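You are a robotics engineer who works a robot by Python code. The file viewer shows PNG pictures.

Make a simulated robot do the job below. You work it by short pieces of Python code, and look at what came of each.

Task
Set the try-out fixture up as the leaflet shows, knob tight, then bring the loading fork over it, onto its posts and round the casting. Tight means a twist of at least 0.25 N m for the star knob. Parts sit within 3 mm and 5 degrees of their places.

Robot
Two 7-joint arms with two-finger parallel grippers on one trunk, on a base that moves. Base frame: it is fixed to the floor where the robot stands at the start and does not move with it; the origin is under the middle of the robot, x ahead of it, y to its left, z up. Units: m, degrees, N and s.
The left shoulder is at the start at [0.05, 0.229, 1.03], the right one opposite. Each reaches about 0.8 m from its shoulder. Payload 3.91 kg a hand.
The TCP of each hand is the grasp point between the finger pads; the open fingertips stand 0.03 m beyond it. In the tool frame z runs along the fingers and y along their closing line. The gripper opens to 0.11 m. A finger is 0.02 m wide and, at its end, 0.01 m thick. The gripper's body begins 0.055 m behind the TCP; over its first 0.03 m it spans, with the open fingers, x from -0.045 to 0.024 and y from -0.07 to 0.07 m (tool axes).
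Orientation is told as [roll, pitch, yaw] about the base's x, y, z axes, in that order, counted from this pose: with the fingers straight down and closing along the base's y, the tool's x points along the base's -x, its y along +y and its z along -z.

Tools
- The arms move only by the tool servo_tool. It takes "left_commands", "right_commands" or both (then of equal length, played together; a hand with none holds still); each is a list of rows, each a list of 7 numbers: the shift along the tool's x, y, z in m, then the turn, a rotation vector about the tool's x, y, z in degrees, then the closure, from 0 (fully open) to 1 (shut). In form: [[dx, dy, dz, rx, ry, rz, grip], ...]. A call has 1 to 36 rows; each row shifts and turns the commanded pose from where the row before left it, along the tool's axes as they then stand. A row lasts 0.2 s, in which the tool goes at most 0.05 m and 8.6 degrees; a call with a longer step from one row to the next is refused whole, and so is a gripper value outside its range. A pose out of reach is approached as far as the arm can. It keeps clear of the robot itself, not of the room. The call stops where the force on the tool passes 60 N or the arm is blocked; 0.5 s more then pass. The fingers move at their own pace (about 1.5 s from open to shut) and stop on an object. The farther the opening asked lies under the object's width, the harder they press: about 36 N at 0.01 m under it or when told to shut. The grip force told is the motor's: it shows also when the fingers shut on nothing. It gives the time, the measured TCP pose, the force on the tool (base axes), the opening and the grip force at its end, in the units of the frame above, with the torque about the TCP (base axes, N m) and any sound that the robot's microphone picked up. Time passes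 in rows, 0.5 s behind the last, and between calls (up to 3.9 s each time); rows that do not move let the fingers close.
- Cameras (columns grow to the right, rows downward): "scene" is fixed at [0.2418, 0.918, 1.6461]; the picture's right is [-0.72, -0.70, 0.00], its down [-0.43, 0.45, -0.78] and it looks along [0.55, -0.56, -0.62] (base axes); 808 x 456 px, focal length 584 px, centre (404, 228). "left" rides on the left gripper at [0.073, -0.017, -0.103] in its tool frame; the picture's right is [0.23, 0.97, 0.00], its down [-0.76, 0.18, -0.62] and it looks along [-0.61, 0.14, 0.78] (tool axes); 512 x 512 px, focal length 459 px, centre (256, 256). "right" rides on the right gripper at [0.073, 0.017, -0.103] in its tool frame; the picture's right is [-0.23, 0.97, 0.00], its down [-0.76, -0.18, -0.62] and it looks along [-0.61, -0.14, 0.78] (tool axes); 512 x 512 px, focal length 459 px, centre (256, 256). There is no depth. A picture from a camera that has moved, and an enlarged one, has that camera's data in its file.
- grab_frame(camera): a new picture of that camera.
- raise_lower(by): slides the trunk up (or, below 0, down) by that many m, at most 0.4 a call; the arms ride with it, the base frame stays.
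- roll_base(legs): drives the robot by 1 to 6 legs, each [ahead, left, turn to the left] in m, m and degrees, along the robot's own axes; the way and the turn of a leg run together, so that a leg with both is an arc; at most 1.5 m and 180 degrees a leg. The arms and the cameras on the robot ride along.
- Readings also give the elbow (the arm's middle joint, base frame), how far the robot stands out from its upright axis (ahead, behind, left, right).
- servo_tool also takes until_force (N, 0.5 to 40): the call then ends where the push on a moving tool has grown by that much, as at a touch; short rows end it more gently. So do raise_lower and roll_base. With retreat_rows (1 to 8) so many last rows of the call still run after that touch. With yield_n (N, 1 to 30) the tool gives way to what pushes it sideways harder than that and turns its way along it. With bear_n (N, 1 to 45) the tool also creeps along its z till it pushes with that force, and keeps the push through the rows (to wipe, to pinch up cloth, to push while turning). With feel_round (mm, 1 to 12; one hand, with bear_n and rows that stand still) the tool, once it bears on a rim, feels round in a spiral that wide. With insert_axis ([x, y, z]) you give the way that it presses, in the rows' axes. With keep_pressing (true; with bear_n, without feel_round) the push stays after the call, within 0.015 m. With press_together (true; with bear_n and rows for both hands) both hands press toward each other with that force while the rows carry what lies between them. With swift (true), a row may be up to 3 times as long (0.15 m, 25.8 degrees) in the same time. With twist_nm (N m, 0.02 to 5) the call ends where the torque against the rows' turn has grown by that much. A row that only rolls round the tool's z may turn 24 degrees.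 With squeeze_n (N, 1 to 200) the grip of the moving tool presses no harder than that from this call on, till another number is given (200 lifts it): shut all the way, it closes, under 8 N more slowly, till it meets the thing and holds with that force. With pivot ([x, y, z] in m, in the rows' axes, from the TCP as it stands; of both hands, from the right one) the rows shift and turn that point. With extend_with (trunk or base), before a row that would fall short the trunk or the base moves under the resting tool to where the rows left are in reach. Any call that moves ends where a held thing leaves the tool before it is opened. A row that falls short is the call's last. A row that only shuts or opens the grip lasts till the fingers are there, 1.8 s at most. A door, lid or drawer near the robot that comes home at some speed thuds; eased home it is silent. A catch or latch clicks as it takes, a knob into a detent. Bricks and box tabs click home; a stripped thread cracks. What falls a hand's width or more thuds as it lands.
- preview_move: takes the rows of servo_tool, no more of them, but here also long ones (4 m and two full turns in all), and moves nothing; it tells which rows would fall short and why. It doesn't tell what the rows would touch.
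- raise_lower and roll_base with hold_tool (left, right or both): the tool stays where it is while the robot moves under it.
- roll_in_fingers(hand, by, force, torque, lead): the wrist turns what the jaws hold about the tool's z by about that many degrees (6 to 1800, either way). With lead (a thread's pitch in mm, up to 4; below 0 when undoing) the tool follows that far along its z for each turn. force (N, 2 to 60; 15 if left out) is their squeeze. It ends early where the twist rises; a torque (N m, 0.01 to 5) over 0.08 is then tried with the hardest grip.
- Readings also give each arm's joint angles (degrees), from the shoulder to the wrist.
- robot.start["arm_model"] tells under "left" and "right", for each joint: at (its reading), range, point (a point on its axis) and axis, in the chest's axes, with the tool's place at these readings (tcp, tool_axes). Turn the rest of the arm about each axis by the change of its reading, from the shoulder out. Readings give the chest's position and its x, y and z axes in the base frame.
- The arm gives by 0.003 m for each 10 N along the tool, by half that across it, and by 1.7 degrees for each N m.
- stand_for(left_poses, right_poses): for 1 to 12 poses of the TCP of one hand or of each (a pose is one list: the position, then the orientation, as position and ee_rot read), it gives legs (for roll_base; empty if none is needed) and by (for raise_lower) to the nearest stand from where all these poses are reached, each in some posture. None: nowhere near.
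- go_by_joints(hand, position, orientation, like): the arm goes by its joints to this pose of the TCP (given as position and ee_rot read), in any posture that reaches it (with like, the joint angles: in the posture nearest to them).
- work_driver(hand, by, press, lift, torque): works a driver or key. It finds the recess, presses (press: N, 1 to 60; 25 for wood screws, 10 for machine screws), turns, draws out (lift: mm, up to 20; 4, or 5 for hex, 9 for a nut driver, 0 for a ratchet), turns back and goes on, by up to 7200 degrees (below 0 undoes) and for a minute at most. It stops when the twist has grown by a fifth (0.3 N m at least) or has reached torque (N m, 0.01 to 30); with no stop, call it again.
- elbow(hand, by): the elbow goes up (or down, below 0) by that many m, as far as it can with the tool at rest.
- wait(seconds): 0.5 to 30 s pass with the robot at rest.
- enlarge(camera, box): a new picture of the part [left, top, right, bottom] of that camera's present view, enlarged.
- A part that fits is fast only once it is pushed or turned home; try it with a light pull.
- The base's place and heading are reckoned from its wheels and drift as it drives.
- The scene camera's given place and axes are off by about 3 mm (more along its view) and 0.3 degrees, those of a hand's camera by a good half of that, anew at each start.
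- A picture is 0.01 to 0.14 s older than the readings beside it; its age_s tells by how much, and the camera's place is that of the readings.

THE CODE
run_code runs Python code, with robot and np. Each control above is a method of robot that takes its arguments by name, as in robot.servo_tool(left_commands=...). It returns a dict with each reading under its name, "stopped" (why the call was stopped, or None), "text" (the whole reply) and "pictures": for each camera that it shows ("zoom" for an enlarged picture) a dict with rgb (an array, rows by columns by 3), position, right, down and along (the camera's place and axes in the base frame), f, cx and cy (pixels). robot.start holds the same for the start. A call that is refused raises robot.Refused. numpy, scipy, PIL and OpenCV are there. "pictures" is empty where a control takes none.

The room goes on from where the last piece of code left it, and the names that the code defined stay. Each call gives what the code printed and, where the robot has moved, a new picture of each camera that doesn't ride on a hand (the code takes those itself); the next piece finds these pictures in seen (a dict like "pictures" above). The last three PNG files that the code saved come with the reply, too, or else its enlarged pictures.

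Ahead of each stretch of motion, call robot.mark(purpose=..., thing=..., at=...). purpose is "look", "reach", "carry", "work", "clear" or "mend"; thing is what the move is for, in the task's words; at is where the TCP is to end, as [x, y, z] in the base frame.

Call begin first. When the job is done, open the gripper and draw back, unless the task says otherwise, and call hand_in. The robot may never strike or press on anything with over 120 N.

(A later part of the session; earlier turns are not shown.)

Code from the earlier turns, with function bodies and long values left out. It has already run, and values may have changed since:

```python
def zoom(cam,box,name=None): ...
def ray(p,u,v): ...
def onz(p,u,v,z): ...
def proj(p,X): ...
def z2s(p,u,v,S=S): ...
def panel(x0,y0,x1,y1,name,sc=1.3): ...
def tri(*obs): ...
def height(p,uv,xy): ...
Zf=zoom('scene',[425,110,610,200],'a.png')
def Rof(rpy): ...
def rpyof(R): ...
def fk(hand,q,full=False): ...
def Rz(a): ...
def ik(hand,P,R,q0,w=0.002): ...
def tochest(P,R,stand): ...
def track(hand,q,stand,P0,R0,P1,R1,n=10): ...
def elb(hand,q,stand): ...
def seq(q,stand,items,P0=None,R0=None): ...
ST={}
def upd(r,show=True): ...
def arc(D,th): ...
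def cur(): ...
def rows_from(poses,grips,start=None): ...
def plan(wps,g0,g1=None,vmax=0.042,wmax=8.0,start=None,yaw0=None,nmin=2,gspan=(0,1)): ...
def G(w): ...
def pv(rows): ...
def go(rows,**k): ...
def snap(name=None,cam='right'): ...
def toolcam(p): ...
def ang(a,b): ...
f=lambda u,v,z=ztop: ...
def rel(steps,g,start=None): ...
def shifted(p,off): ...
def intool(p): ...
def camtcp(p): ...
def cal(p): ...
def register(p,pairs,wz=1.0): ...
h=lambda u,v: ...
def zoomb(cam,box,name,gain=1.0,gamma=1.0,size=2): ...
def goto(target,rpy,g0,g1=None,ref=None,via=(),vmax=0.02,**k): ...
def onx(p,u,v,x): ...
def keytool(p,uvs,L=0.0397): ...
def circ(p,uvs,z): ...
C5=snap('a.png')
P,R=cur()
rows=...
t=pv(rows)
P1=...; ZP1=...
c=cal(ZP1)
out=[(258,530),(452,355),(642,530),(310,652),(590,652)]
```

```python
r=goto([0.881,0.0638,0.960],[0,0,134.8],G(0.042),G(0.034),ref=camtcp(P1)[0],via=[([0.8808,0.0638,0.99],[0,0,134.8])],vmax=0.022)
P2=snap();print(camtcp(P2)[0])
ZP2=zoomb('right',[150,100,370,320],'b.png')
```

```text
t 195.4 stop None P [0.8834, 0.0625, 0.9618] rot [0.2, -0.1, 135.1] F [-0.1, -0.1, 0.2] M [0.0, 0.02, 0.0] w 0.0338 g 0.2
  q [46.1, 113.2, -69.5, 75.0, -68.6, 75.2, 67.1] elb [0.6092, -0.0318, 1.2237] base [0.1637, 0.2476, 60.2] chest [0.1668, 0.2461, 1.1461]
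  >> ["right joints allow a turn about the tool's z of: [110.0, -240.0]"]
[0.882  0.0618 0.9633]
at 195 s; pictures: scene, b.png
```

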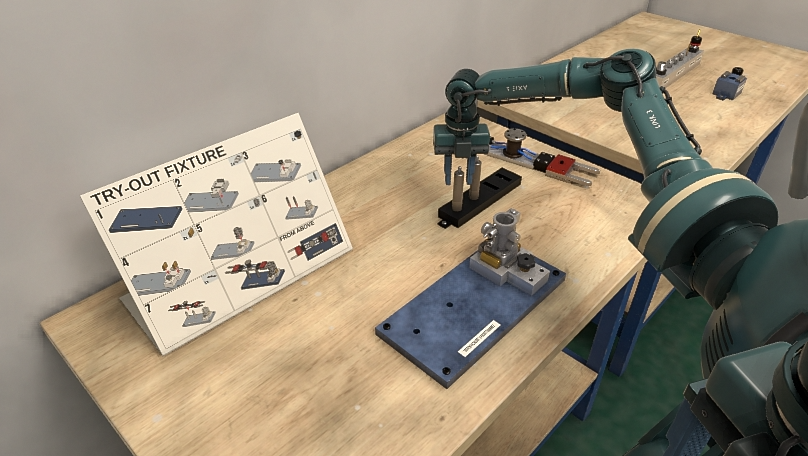

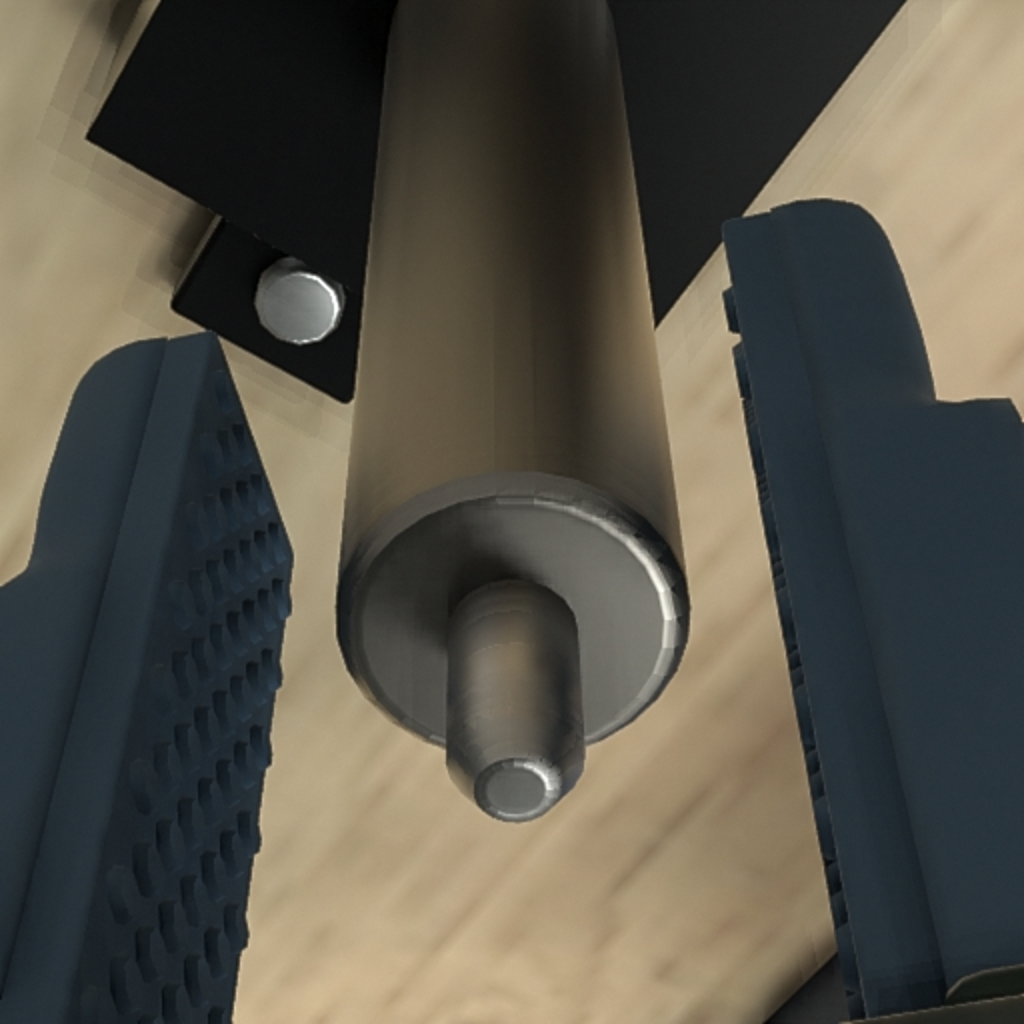

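```python
def circ_d(p,uvs,D,zs):
    best=min(zs,key=lambda z:abs(circ(p,uvs,z)[1]-D));return np.r_[circ(p,uvs,best)[0],best]
out=[(336,612),(515,472),(690,612),(400,722),(630,722)]
pt=circ_d(intool(ZP2),out,0.022,np.arange(-0.005,0.02,0.0001));print(pt,circ(intool(ZP2),out,0.005))
d=(pt[:2]+circ(intool(ZP2),out,0.005)[0])/2
assert np.abs(d).max()<0.004
r=go([[d[0],d[1],0,0,0,0,G(0.03)],[0,0,0,0,0,0,G(0.026)],[0,0,0,0,0,0,1]])
P3=snap();GP=dict(P=(cur()[0]+camtcp(P3)[0])/2);print(GP)
ZP3=zoomb('right',[150,60,370,280],'a.png')
robot.mark(purpose='carry',thing='first post',at=[0.7068,0.3894,0.958])
P,R=cur()
rows=plan([([P[0],P[1],0.992],[0,0,135]),([0.865,0.13,1.025],[0,0,138]),([0.80,0.29,1.03],[0,0,150]),([0.722,0.38,1.005],[0,0,160]),([0.7068,0.3894,0.98],[0,0,160])],1,vmax=0.036)
t=pv(rows)
if 'every row' in t:
    r=go(rows)
    P4=snap('b.png');print(camtcp(P4)[0])
    Zs=zoomb('scene',[385,290,450,345],'c.png',size=1,gamma=0.8)
```

```text
[-0.0014  0.0007  0.0047] (array([-0.0016,  0.0006]), np.float64(0.02205540848369891))
t 196.4 stop None P [0.8815, 0.0628, 0.9635] rot [0.2, -0.1, 135.1] F [0.1, 0.0, 0.8] M [0.08, -0.01, 0.0] w 0.0211 g 35.4
  q [46.2, 113.6, -69.7, 75.5, -68.5, 74.9, 67.3] elb [0.6055, -0.0306, 1.2262] base [0.1637, 0.2476, 60.2] chest [0.1668, 0.2462, 1.1461]
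  >> ["right joints allow a turn about the tool's z of: [110.0, -240.0]"]
{'P': array([0.8812, 0.0623, 0.9631])}
14 every row is in reach
t 199.7 stop None P [0.7063, 0.3909, 0.98] rot [0.0, -0.1, 160.0] F [-0.4, 0.2, -3.5] M [0.03, 0.02, 0.05] w 0.0211 g 36.6
  q [45.5, 74.1, -34.0, 110.2, -96.3, 105.4, 109.9] elb [0.6877, 0.1005, 1.0914] base [0.1637, 0.2476, 60.2] chest [0.1659, 0.2467, 1.1476]
  >> ["right joints allow a turn about the tool's z of: [60.0, -280.0]"]
[0.7042 0.3893 0.9805]
at 200 s; pictures: scene, a.png, b.png, c.png
```

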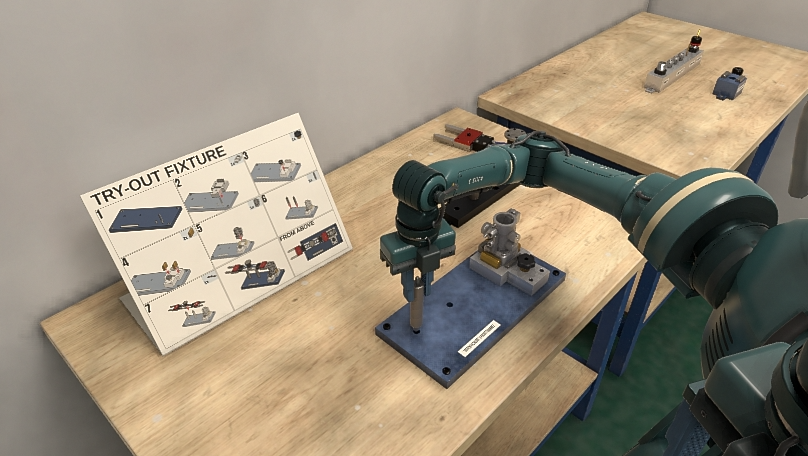

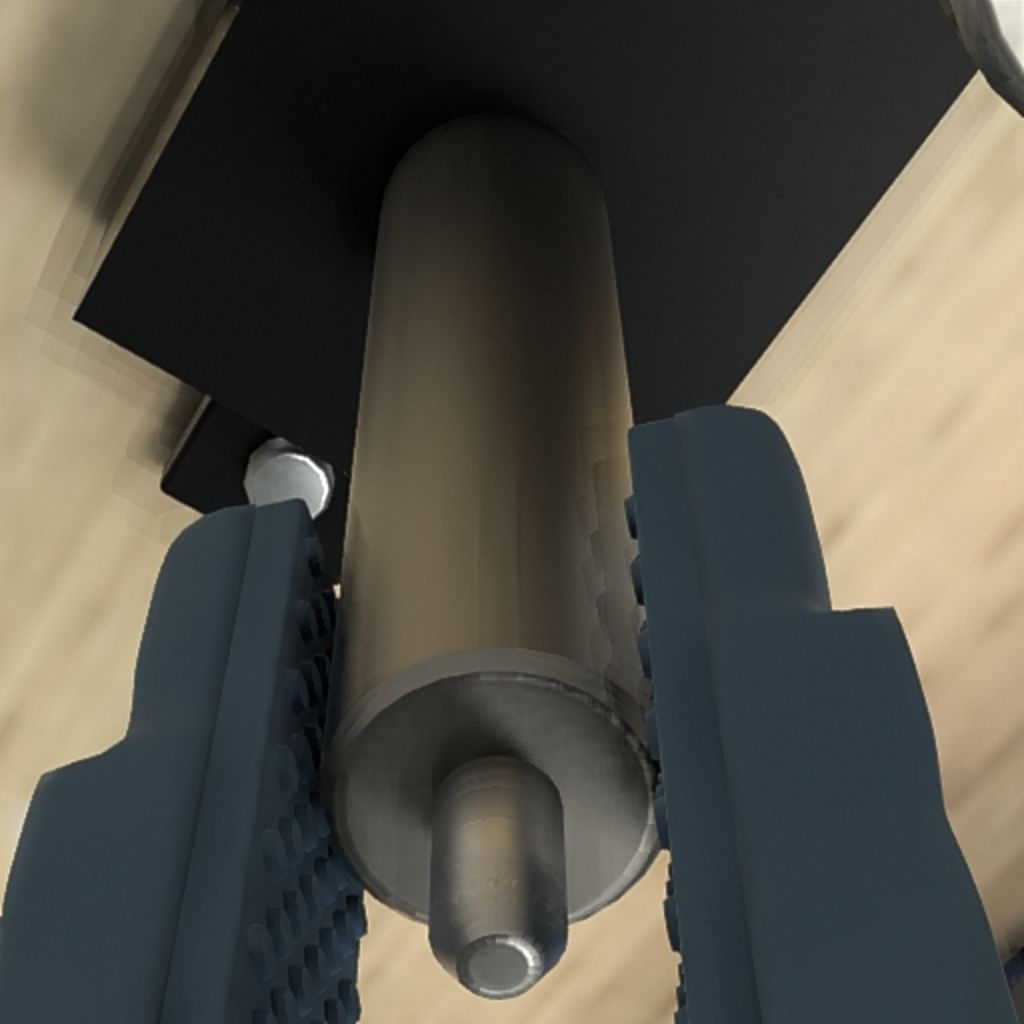

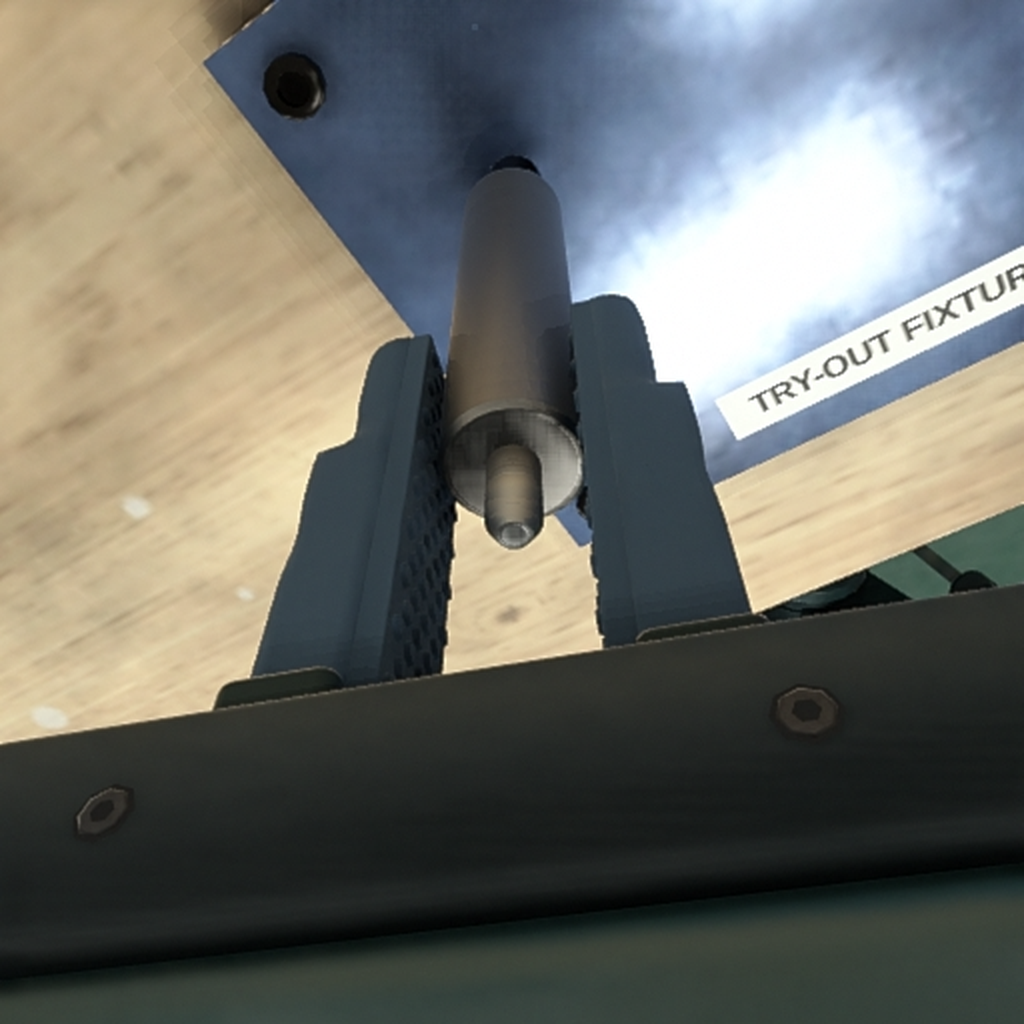

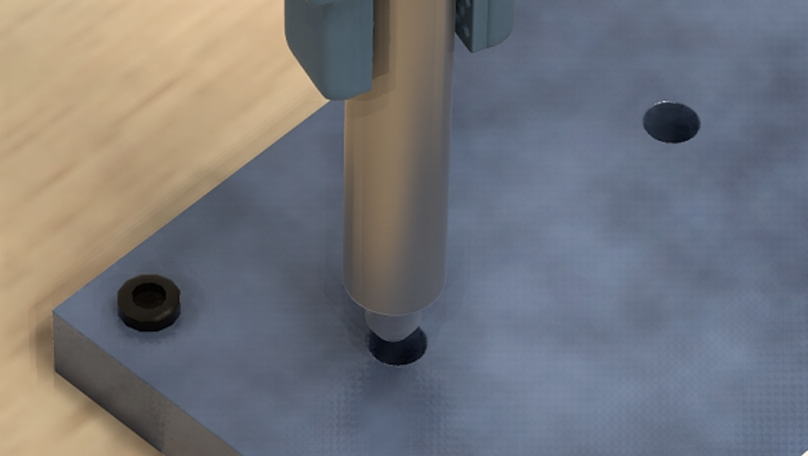

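```python
ZP4=zoomb('right',[210,55,300,145],'a.png',gamma=0.7)
hs=circ(Zs,[(369,344),(398,366),(427,344),(378,359),(419,359)],0.8587);print('hole scene',hs,circ(Zs,[(643,122),(671,101),(700,122),(671,143)],0.8587))
for hh in [0.020,0.021,0.022]: print(hh,circ(Zs,[(343,281),(395,315),(447,281),(358,304),(432,304)],0.8587+hh))
```

```text
hole scene (array([0.7106, 0.4022]), np.float64(0.012361593842549964)) (array([0.7113, 0.3118]), np.float64(0.012902785996131049))
0.02 (array([0.7121, 0.402 ]), np.float64(0.02219605396453111))
0.021 (array([0.7115, 0.4026]), np.float64(0.022167130255982753))
0.022 (array([0.7109, 0.4033]), np.float64(0.022138206547359148))
at 200 s; pictures: a.png
```

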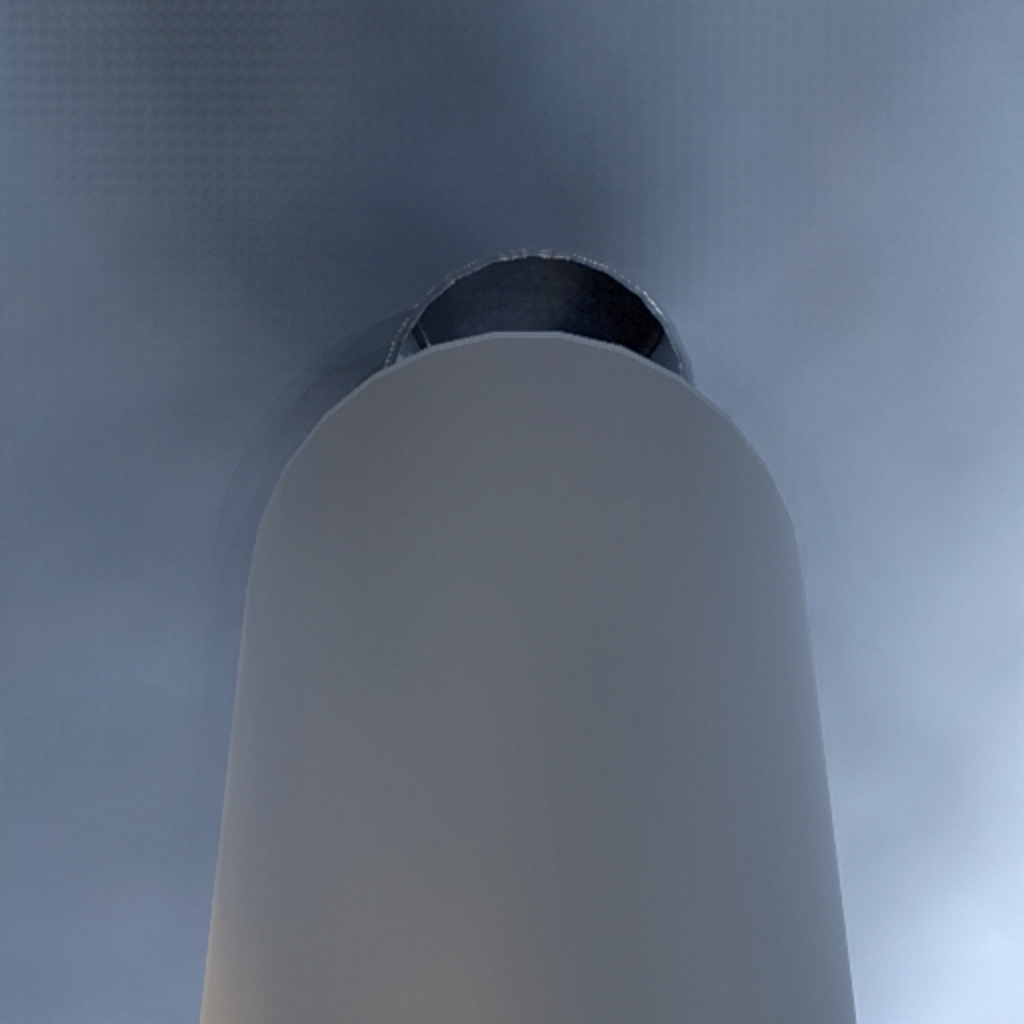

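```python
t=intool(ZP4);Rc=camtcp(P4)[1]
def center_from_edge(t,uv,z,r):
    E=onz(t,*uv,z);d=E[:2]-t['position'][:2];d/=np.linalg.norm(d);return E[:2]+d*r
ph=center_from_edge(t,(527,331),0.099,0.011);hh=center_from_edge(t,(540,250),0.120,0.0065)
dh=(Rc@np.r_[hh-ph,0])[:2];ds=hs[0]-np.array([0.7115,0.4026]);print(ph,hh,dh,ds)
d=(dh+ds)/2;assert np.abs(d).max()<0.002
steps=[(d[0],d[1],-0.002),(0,0,-0.002),(0,0,-0.003)]+[(0,0,-0.0035)]*3+[(0,0,-0.0015)]*4
r=go(rel(steps,1),until_force=9)
Zs=zoomb('scene',[385,290,450,345],'c.png',size=1,gamma=0.8)
```

```text
[ 0.0001 -0.0001] [0.0009 0.0007] [ 0.0005 -0.0011] [-0.0009 -0.0004]
t 201.8 stop None P [0.7072, 0.3897, 0.9595] rot [0.1, 0.1, 160.0] F [-3.3, 2.9, 3.7] M [-0.07, 0.16, 0.0] w 0.0211 g 35.7
  q [42.7, 74.6, -35.1, 110.1, -97.8, 101.9, 109.3] elb [0.6837, 0.0951, 1.0892] base [0.1637, 0.2477, 60.3] chest [0.1658, 0.248, 1.1463]
  >> ["right joints allow a turn about the tool's z of: [60.0, -280.0]", 'heard: snap']
at 202 s; pictures: scene, c.png
```

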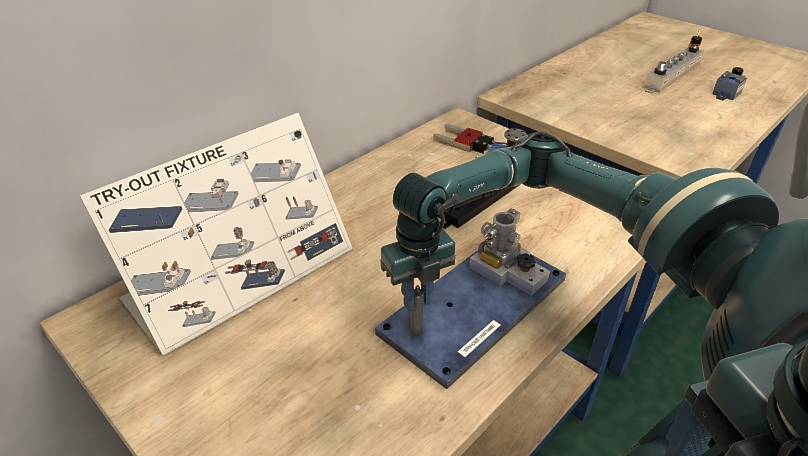

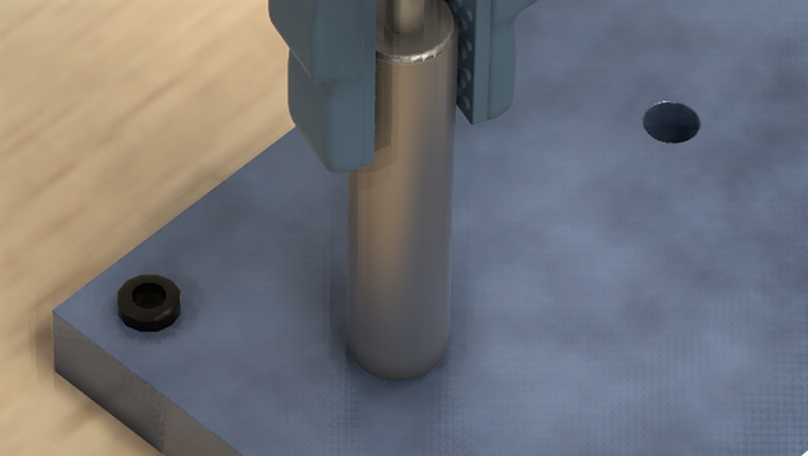

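```python
print(circ(Zs,[(347,346),(398,379),(450,346),(362,369),(435,369)],0.8587))
HOLE_FAR=cur()[0].copy()
robot.mark(purpose='clear',thing='first post',at=[0.707,0.39,1.02])
r=go([[0,0,0,0,0,0,G(0.04)]])
P5=snap();print(camtcp(P5)[0])
robot.mark(purpose='reach',thing='second post',at=[0.881,0.003,0.962])
P,R=cur()
rows=plan([([P[0]+0.001,P[1]-0.001,1.015],[0,0,160]),([0.775,0.29,1.045],[0,0,153]),([0.862,0.06,1.04],[0,0,139]),([0.881,0.003,1.012],[0,0,135]),([0.881,0.003,0.985],[0,0,135])],G(0.04),G(0.04),vmax=0.036)
t=pv(rows)
if 'every row' in t:
    r=go(rows)
    P6=snap();print(camtcp(P6)[0])
    ZP6=zoomb('right',[160,60,360,260],'b.png')
```

```text
(array([0.7113, 0.4013]), np.float64(0.02237064525479784))
t 202.8 stop None P [0.7073, 0.3899, 0.9589] rot [0.1, 0.1, 160.0] F [0.7, -1.2, -0.2] M [-0.03, 0.02, 0.03] w 0.0398 g 0.0
  q [42.7, 74.6, -35.0, 110.1, -97.8, 102.1, 109.3] elb [0.6832, 0.0948, 1.0892] base [0.1637, 0.2476, 60.2] chest [0.1659, 0.2469, 1.1479]
  >> ["right joints allow a turn about the tool's z of: [60.0, -280.0]"]
[0.7053 0.3882 0.958 ]
17 every row is in reach
t 206.6 stop None P [0.8804, -0.0002, 0.9823] rot [-0.1, -0.1, 134.9] F [0.6, -0.9, -0.3] M [0.04, -0.02, 0.0] w 0.0398 g 0.0
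  q [55.2, 117.1, -76.1, 70.3, -69.2, 78.9, 58.4] elb [0.5868, -0.0514, 1.2237] base [0.1637, 0.2476, 60.2] chest [0.1658, 0.248, 1.1478]
  >> ["right joints allow a turn about the tool's z of: [120.0, -230.0]"]
[ 0.8786 -0.0003  0.9819]
at 207 s; pictures: scene, b.png
```

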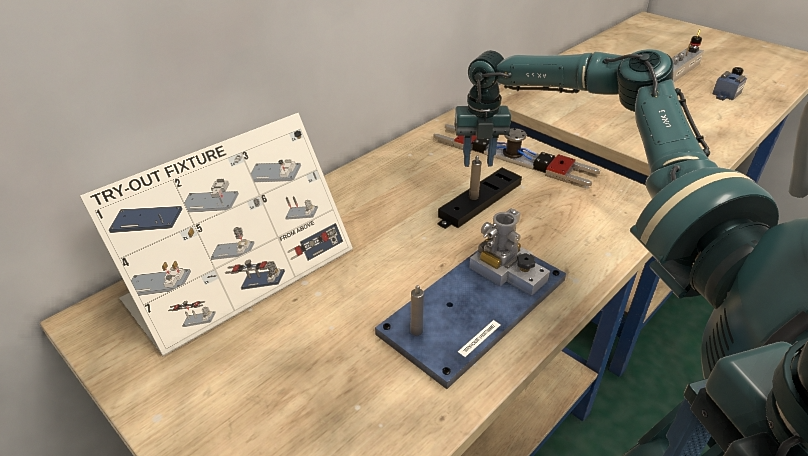

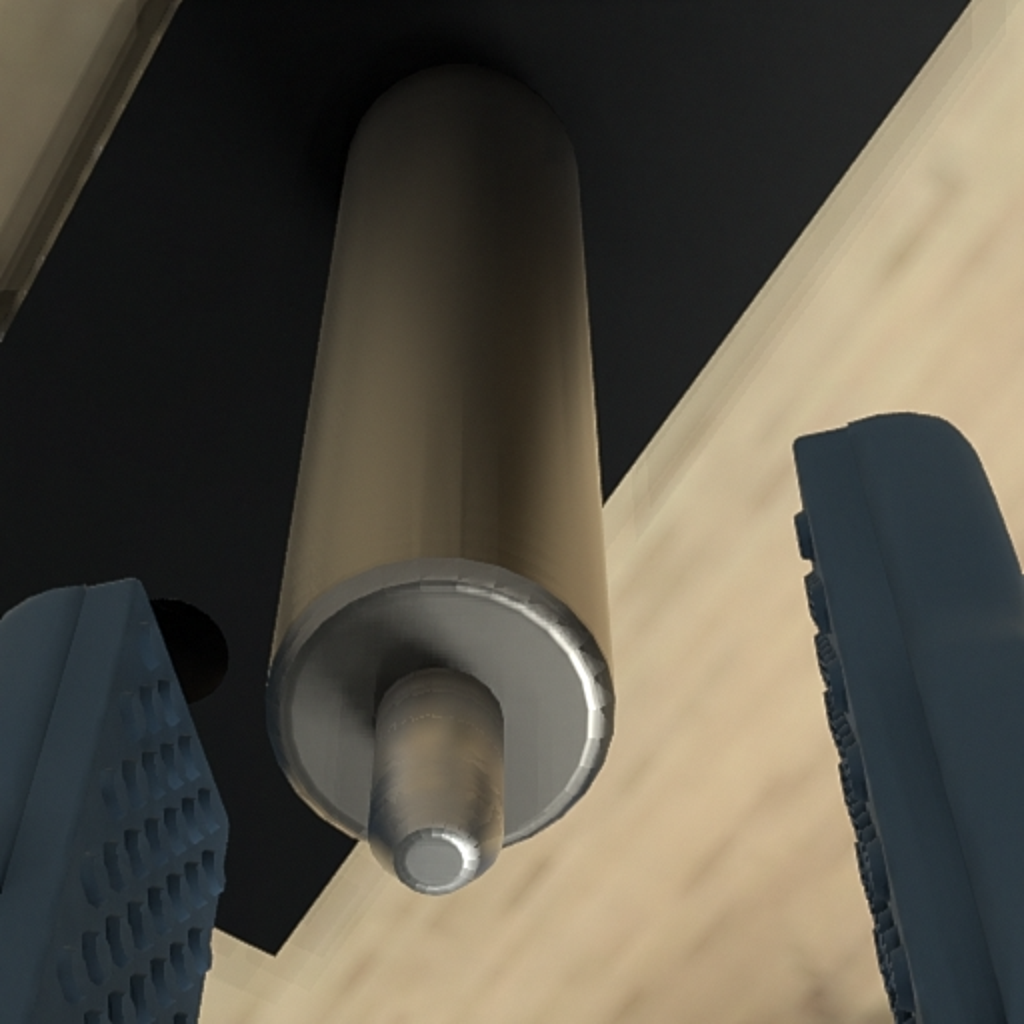

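```python
out=[(266,705),(442,557),(615,705),(325,820),(560,820)]
pt=circ_d(intool(ZP6),out,0.022,np.arange(0.01,0.04,0.0001));p2=circ(intool(ZP6),out,0.0245);print(pt,p2)
d=(pt[:2]+p2[0])/2;assert np.abs(d).max()<0.006
r=go([[d[0]*0.7,d[1]*0.7,0.007,0,0,0,G(0.038)],[d[0]*0.3,d[1]*0.3,0.009,0,0,0,G(0.034)],[0,0,0.004,0,0,0,G(0.03)],[0,0,0,0,0,0,G(0.026)],[0,0,0,0,0,0,1]])
P7=snap();GP=dict(P=(cur()[0]+camtcp(P7)[0])/2);print(GP)
ZP7=zoomb('right',[150,60,370,280],'a.png')
assert 0.019<ST['right_gripper_width']<0.023
robot.mark(purpose='carry',thing='second post',at=[0.7061,0.2995,0.958])
P,R=cur()
rows=plan([([P[0],P[1],0.993],[0,0,135]),([0.865,0.09,1.025],[0,0,138]),([0.80,0.235,1.028],[0,0,148]),([0.722,0.293,1.005],[0,0,155]),([0.7061,0.2995,GP['P'][2]+0.0175],[0,0,155])],1,vmax=0.036)
t=pv(rows)
if 'every row' in t:
    r=go(rows)
    P8=snap();print(camtcp(P8)[0])
    ZP8=zoomb('right',[210,55,300,145],'b.png',gamma=0.7)
    Zs=zoomb('scene',[415,270,480,325],'c.png',size=1,gamma=0.8)
```

```text
[-0.0001 -0.0036  0.0229] (array([-0.001 , -0.0039]), np.float64(0.022276623061471816))
t 208.5 stop None P [0.8827, 0.0026, 0.9631] rot [0.0, -0.2, 134.9] F [-0.8, 0.4, 0.4] M [-0.04, 0.04, -0.03] w 0.0208 g 35.4
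  q [55.3, 115.4, -78.8, 69.8, -68.8, 76.3, 58.5] elb [0.5929, -0.0471, 1.2151] base [0.1637, 0.2476, 60.2] chest [0.1657, 0.248, 1.1478]
  >> ["right joints allow a turn about the tool's z of: [170.0, -230.0]"]
{'P': array([0.8817, 0.0029, 0.9625])}
14 every row is in reach
t 211.8 stop None P [0.7059, 0.302, 0.9768] rot [0.1, 0.4, 155.0] F [0.1, 0.9, -2.4] M [-0.01, 0.03, 0.04] w 0.0208 g 36.2
  q [43.1, 100.8, -44.5, 120.3, -84.0, 85.5, 107.9] elb [0.6473, 0.006, 1.1878] base [0.1637, 0.2476, 60.2] chest [0.166, 0.2481, 1.1454]
  >> ["right joints allow a turn about the tool's z of: [60.0, -280.0]"]
[0.7034 0.2997 0.9758]
at 212 s; pictures: scene, a.png, b.png, c.png
```

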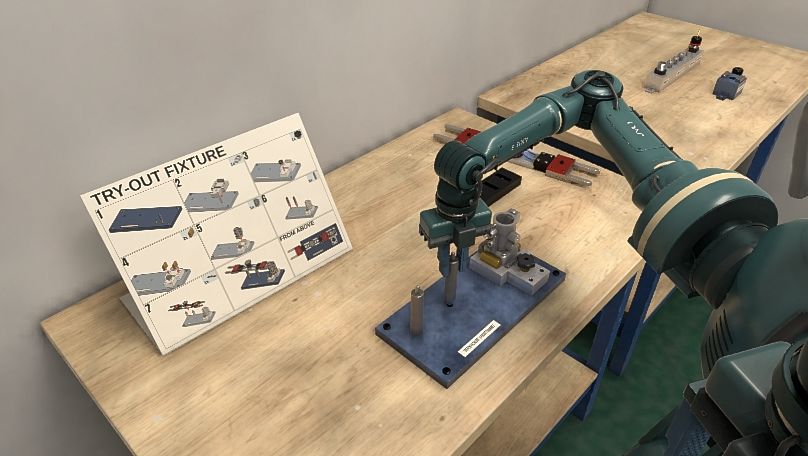

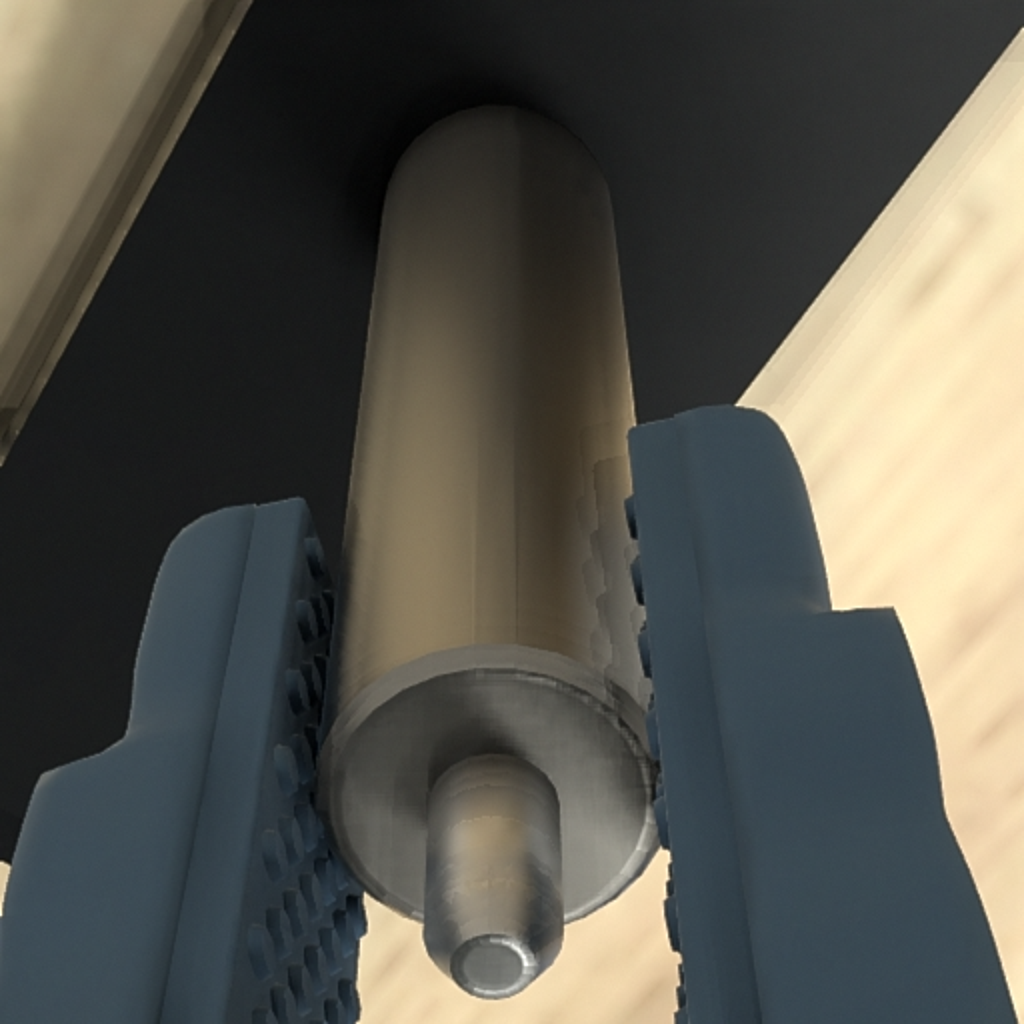

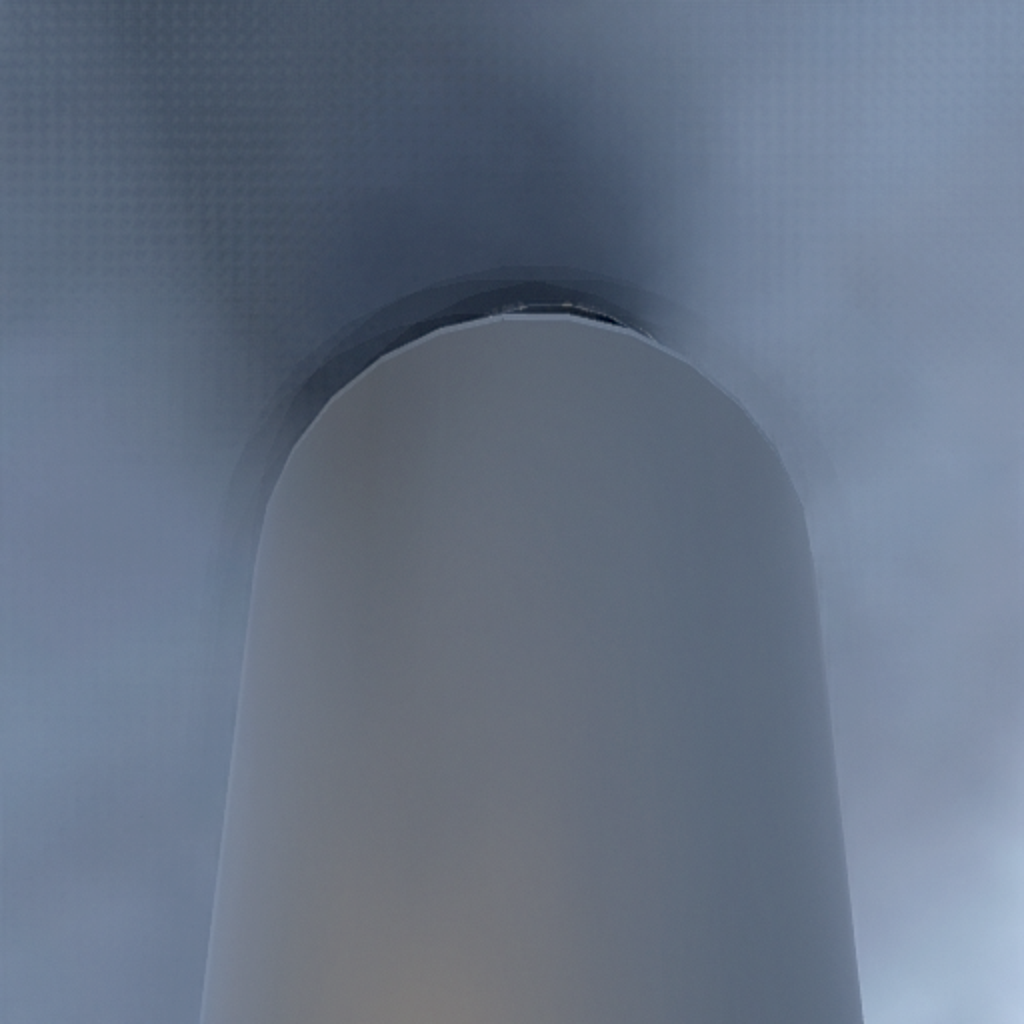

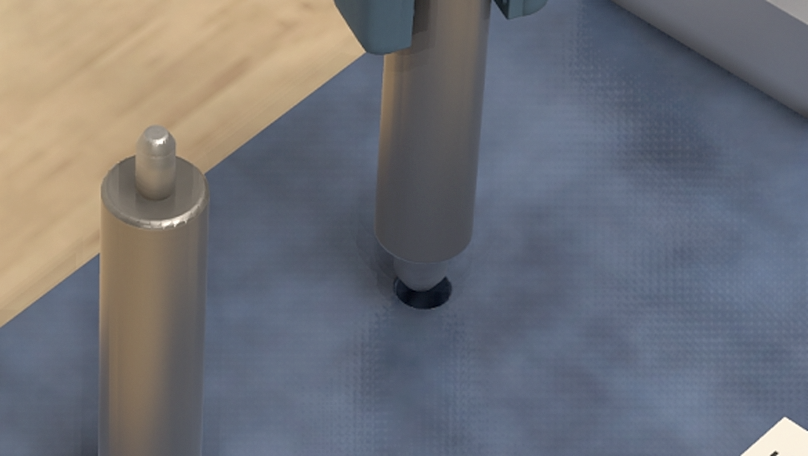

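```python
t=intool(ZP8);Rc=camtcp(P8)[1]
hgt=(cur()[0][2]+camtcp(P8)[0][2])/2-GP['P'][2]+0.004;print(hgt)
ph=center_from_edge(t,(537,314),0.0988,0.011);hh=center_from_edge(t,(550,302),0.0988+hgt,0.0065)
dh=(Rc@np.r_[hh-ph,0])[:2]
ds=np.array([0.7113,0.3118])-circ(Zs,[(375,233),(423,264),(472,235),(389,254),(458,255)],0.8587+hgt)[0];print(ph,hh,dh,ds)
d=(dh+ds)/2;assert np.abs(d).max()<0.0025
steps=[(d[0],d[1],-0.001),(0,0,-0.002),(0,0,-0.003)]+[(0,0,-0.003)]*3+[(0,0,-0.0015)]*4
r=go(rel(steps,1),until_force=9)
Zs=zoomb('scene',[415,270,480,325],'c.png',size=1,gamma=0.8)
```

```text
0.01778218247555596
[0.0007 0.0005] [-0.0002  0.0009] [-0.0009 -0.    ] [-0.0011  0.    ]
t 214.1 stop None P [0.7061, 0.3002, 0.9576] rot [0.2, 0.2, 154.9] F [-3.6, -4.6, -1.2] M [0.23, 0.19, 0.01] w 0.0211 g 35.5
  q [41.6, 100.5, -46.6, 120.2, -85.5, 82.5, 107.9] elb [0.6484, 0.0081, 1.1872] base [0.1637, 0.2476, 60.2] chest [0.1657, 0.2476, 1.1454]
  >> ["right joints allow a turn about the tool's z of: [60.0, -280.0]", 'heard: snap']
at 214 s; pictures: scene, c.png
```

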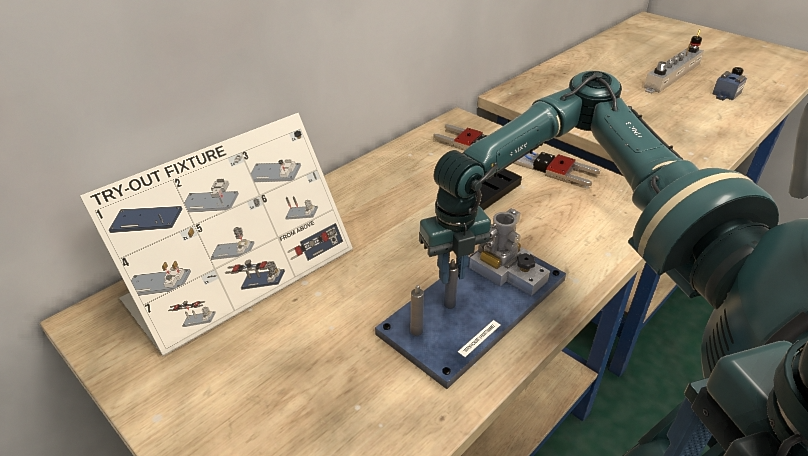

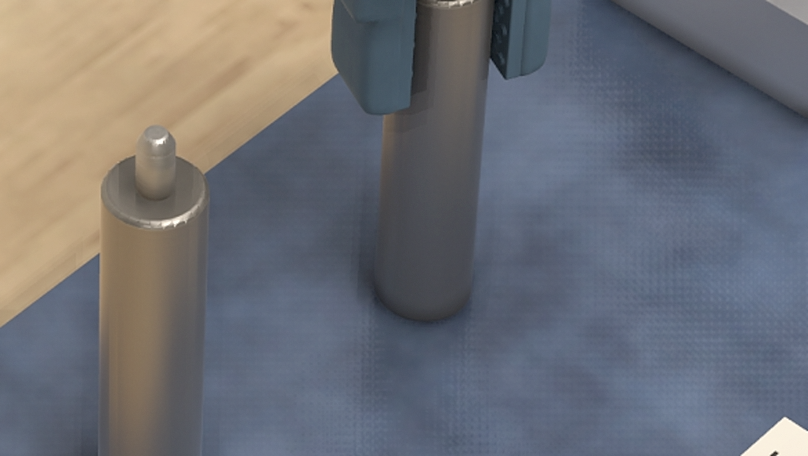

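```python
print('post foot',circ(Zs,[(374,289),(423,321),(471,291),(388,311),(457,312)],0.8587))
e1=np.array([0.8251,-0.2488,0.870]);e2=onz(Zf,191,134,0.870);print(onz(Zf,597,256,0.870),e2,ang(onz(Zf,597,256,0.870),e2))
fc=(onz(Zf,597,256,0.870)+e2)/2;print('fork centre',fc,'flange top',height(Zf,(395,133),fc))
zf=height(Zf,(395,133),fc);print('flange d',np.linalg.norm(onz(Zf,347,135,zf)-onz(Zf,443,139,zf)))
HOLE_NEAR=cur()[0].copy()
robot.mark(purpose='clear',thing='second post',at=[0.706,0.30,1.045])
r=go([[0,0,0,0,0,0,G(0.04)]])
P,R=cur()
r=go(plan([([P[0]+0.001,P[1],1.005],[0,0,155]),([0.73,0.285,1.05],[0,0,162])],G(0.04),G(0.075),vmax=0.036,gspan=(0.5,1)))
P9=snap('a.png')
robot.mark(purpose='reach',thing='loading fork',at=[0.94,-0.24,0.875])
leg=arc([0.217-0.1637,0.071-0.2476],0);print(leg)
r=upd(robot.roll_base(legs=[leg]))
P10=snap('b.png')
```

```text
post foot (array([0.7118, 0.3114]), np.float64(0.021922802186929432))
[ 0.8257 -0.2486  0.87  ] [ 1.0812 -0.1967  0.87  ] 11.490509161689573
fork centre [ 0.9534 -0.2227  0.87  ] flange top 0.9100896486782617
flange d 0.05529056527080374
t 215.3 stop None P [0.706, 0.3026, 0.9572] rot [0.1, 0.2, 154.9] F [0.2, -0.3, 0.6] M [0.03, -0.02, -0.02] w 0.0401 g 0.1
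  q [41.6, 100.5, -46.5, 120.0, -85.5, 82.4, 107.8] elb [0.6484, 0.0081, 1.1872] base [0.1637, 0.2477, 60.2] chest [0.1658, 0.2481, 1.1454]
  >> ["right joints allow a turn about the tool's z of: [60.0, -280.0]"]
t 216.8 stop None P [0.7308, 0.2829, 1.0489] rot [-0.1, 0.1, 162.1] F [0.8, -0.5, -0.2] M [-0.02, -0.02, -0.01] w 0.0746 g 0.0
  q [47.2, 102.5, -35.9, 113.6, -77.5, 97.3, 94.2] elb [0.6397, -0.0019, 1.1957] base [0.1637, 0.2476, 60.2] chest [0.1659, 0.2481, 1.1454]
  >> ["right joints allow a turn about the tool's z of: [80.0, -260.0]"]
[-0.12675866694218405, -0.1340175001820301, 0.0]
t 218.9 stop None P [0.7814, 0.1171, 1.0493] rot [-0.1, 0.1, 162.4] F [-0.6, 0.2, 0.0] M [0.03, -0.02, 0.01] w 0.0746 g 0.0
  q [47.2, 102.5, -35.9, 113.6, -77.5, 97.3, 94.3] elb [0.6957, -0.1666, 1.1947] base [0.2206, 0.0797, 60.4] chest [0.2177, 0.0775, 1.1464]
at 219 s; pictures: scene, a.png, b.png
```

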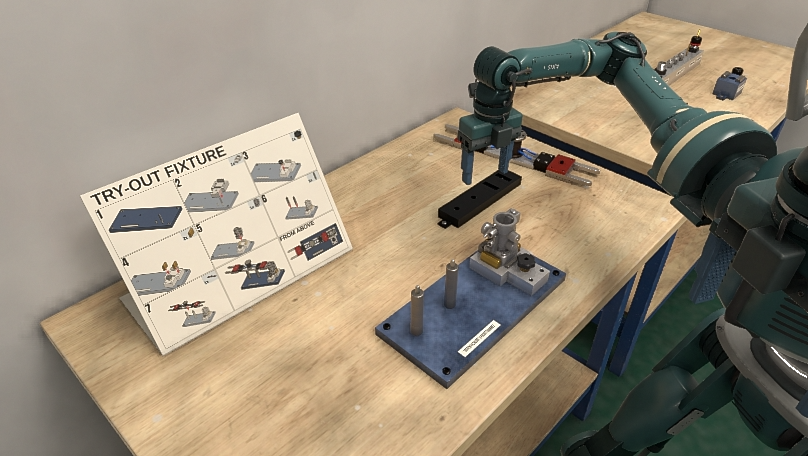

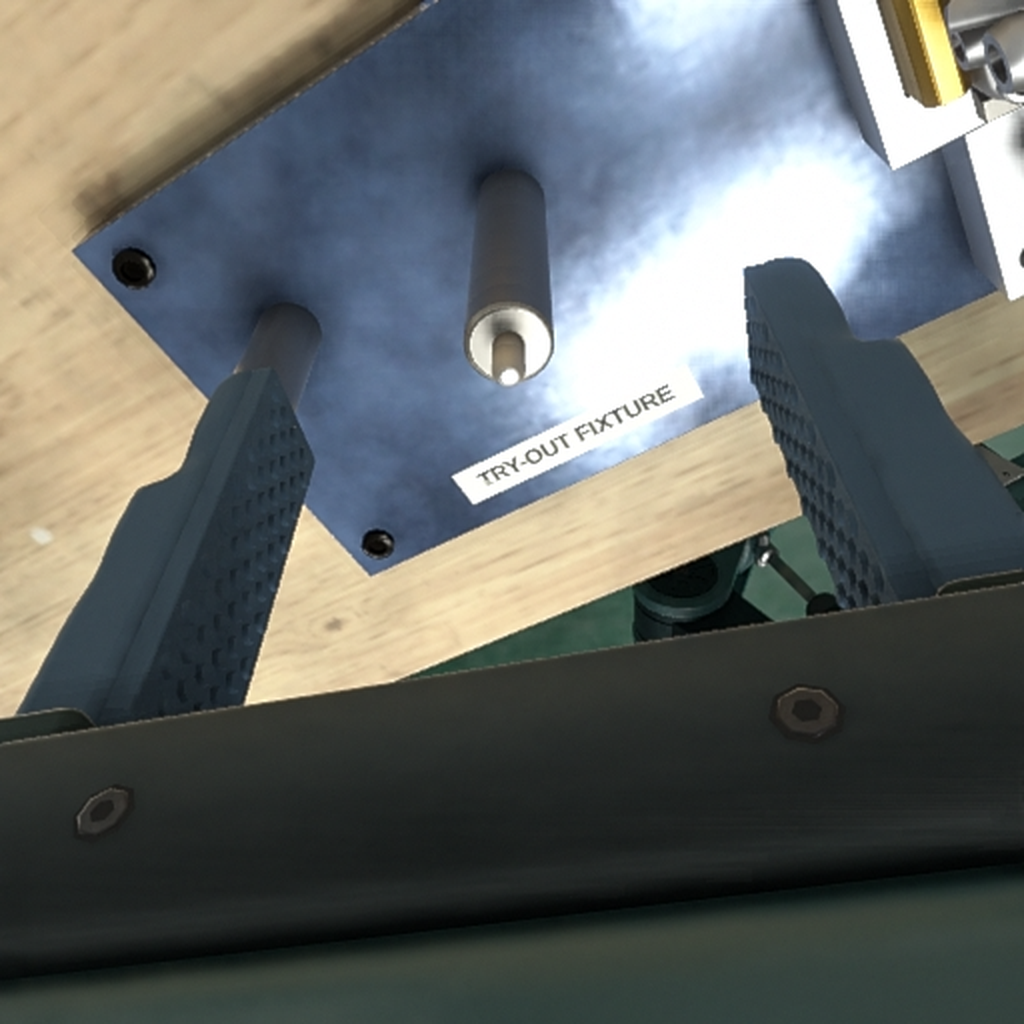

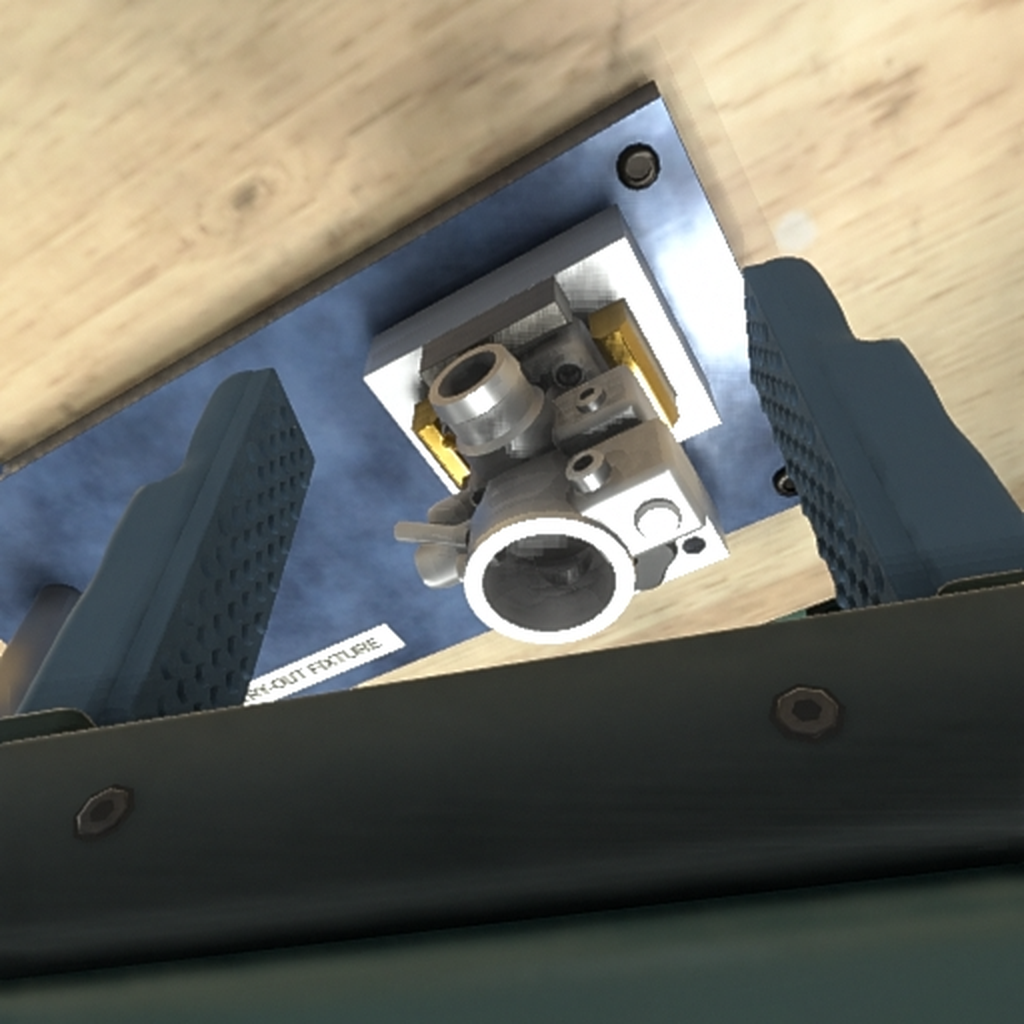

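```python
c=cal(P10)
A=onz(c,330,48,0.8597);B=onz(c,1,240,0.8597);th=ang(A,B)-90.17;print(A,B,th,ang(A,onz(c,744/2,270/2,0.8597)))
print('B frame',ang(onz(cal(P9),*h(430,5),0.8597),onz(cal(P9),*h(74,250),0.8597)),onz(cal(P9),*h(74,250),0.8597))
def s2c(X): return A+Rz(th)@(np.array([X[0],X[1],0])-[0.7715,0.0866,0])
FC=s2c(fc);print('fork',FC,11.49+th,'holes',s2c([0.7113,0.3118]),s2c([0.7106,0.4022]))
yf=191.49+th
P,R=cur()
rows=plan([([0.87,-0.07,1.04],[0,0,178]),([FC[0]-0.004,FC[1]+0.015,1.0],[0,0,yf-1]),([FC[0],FC[1],0.962],[0,0,yf])],G(0.075),G(0.08),vmax=0.04,yaw0=162)
t=pv(rows)
if 'every row' in t:
    r=go(rows)
    F1=snap('a.png');print(camtcp(F1)[0])
```

```text
[0.76   0.0794 0.8597] [0.7629 0.3656 0.8597] -0.7500236558928322 -179.1577574850608
B frame 89.58765900286788 [0.7644 0.4314 0.8597]
fork [ 0.9379 -0.2322  0.8597] 10.739976344107168 holes [0.7028 0.3054 0.8597] [0.7033 0.3958 0.8597]
12 every row is in reach
t 221.8 stop None P [0.9374, -0.2312, 0.9627] rot [-0.1, 0.3, -169.5] F [0.4, -0.1, 0.7] M [-0.02, 0.0, 0.02] w 0.0799 g 0.0
  q [64.2, 116.3, -85.5, 59.5, -70.5, 79.6, -8.0] elb [0.641, -0.2257, 1.1997] base [0.2207, 0.0794, 60.4] chest [0.2172, 0.0776, 1.1462]
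  >> ["right joints allow a turn about the tool's z of: [220.0, -160.0]"]
[ 0.9354 -0.2319  0.9627]
at 222 s; pictures: scene, a.png
```

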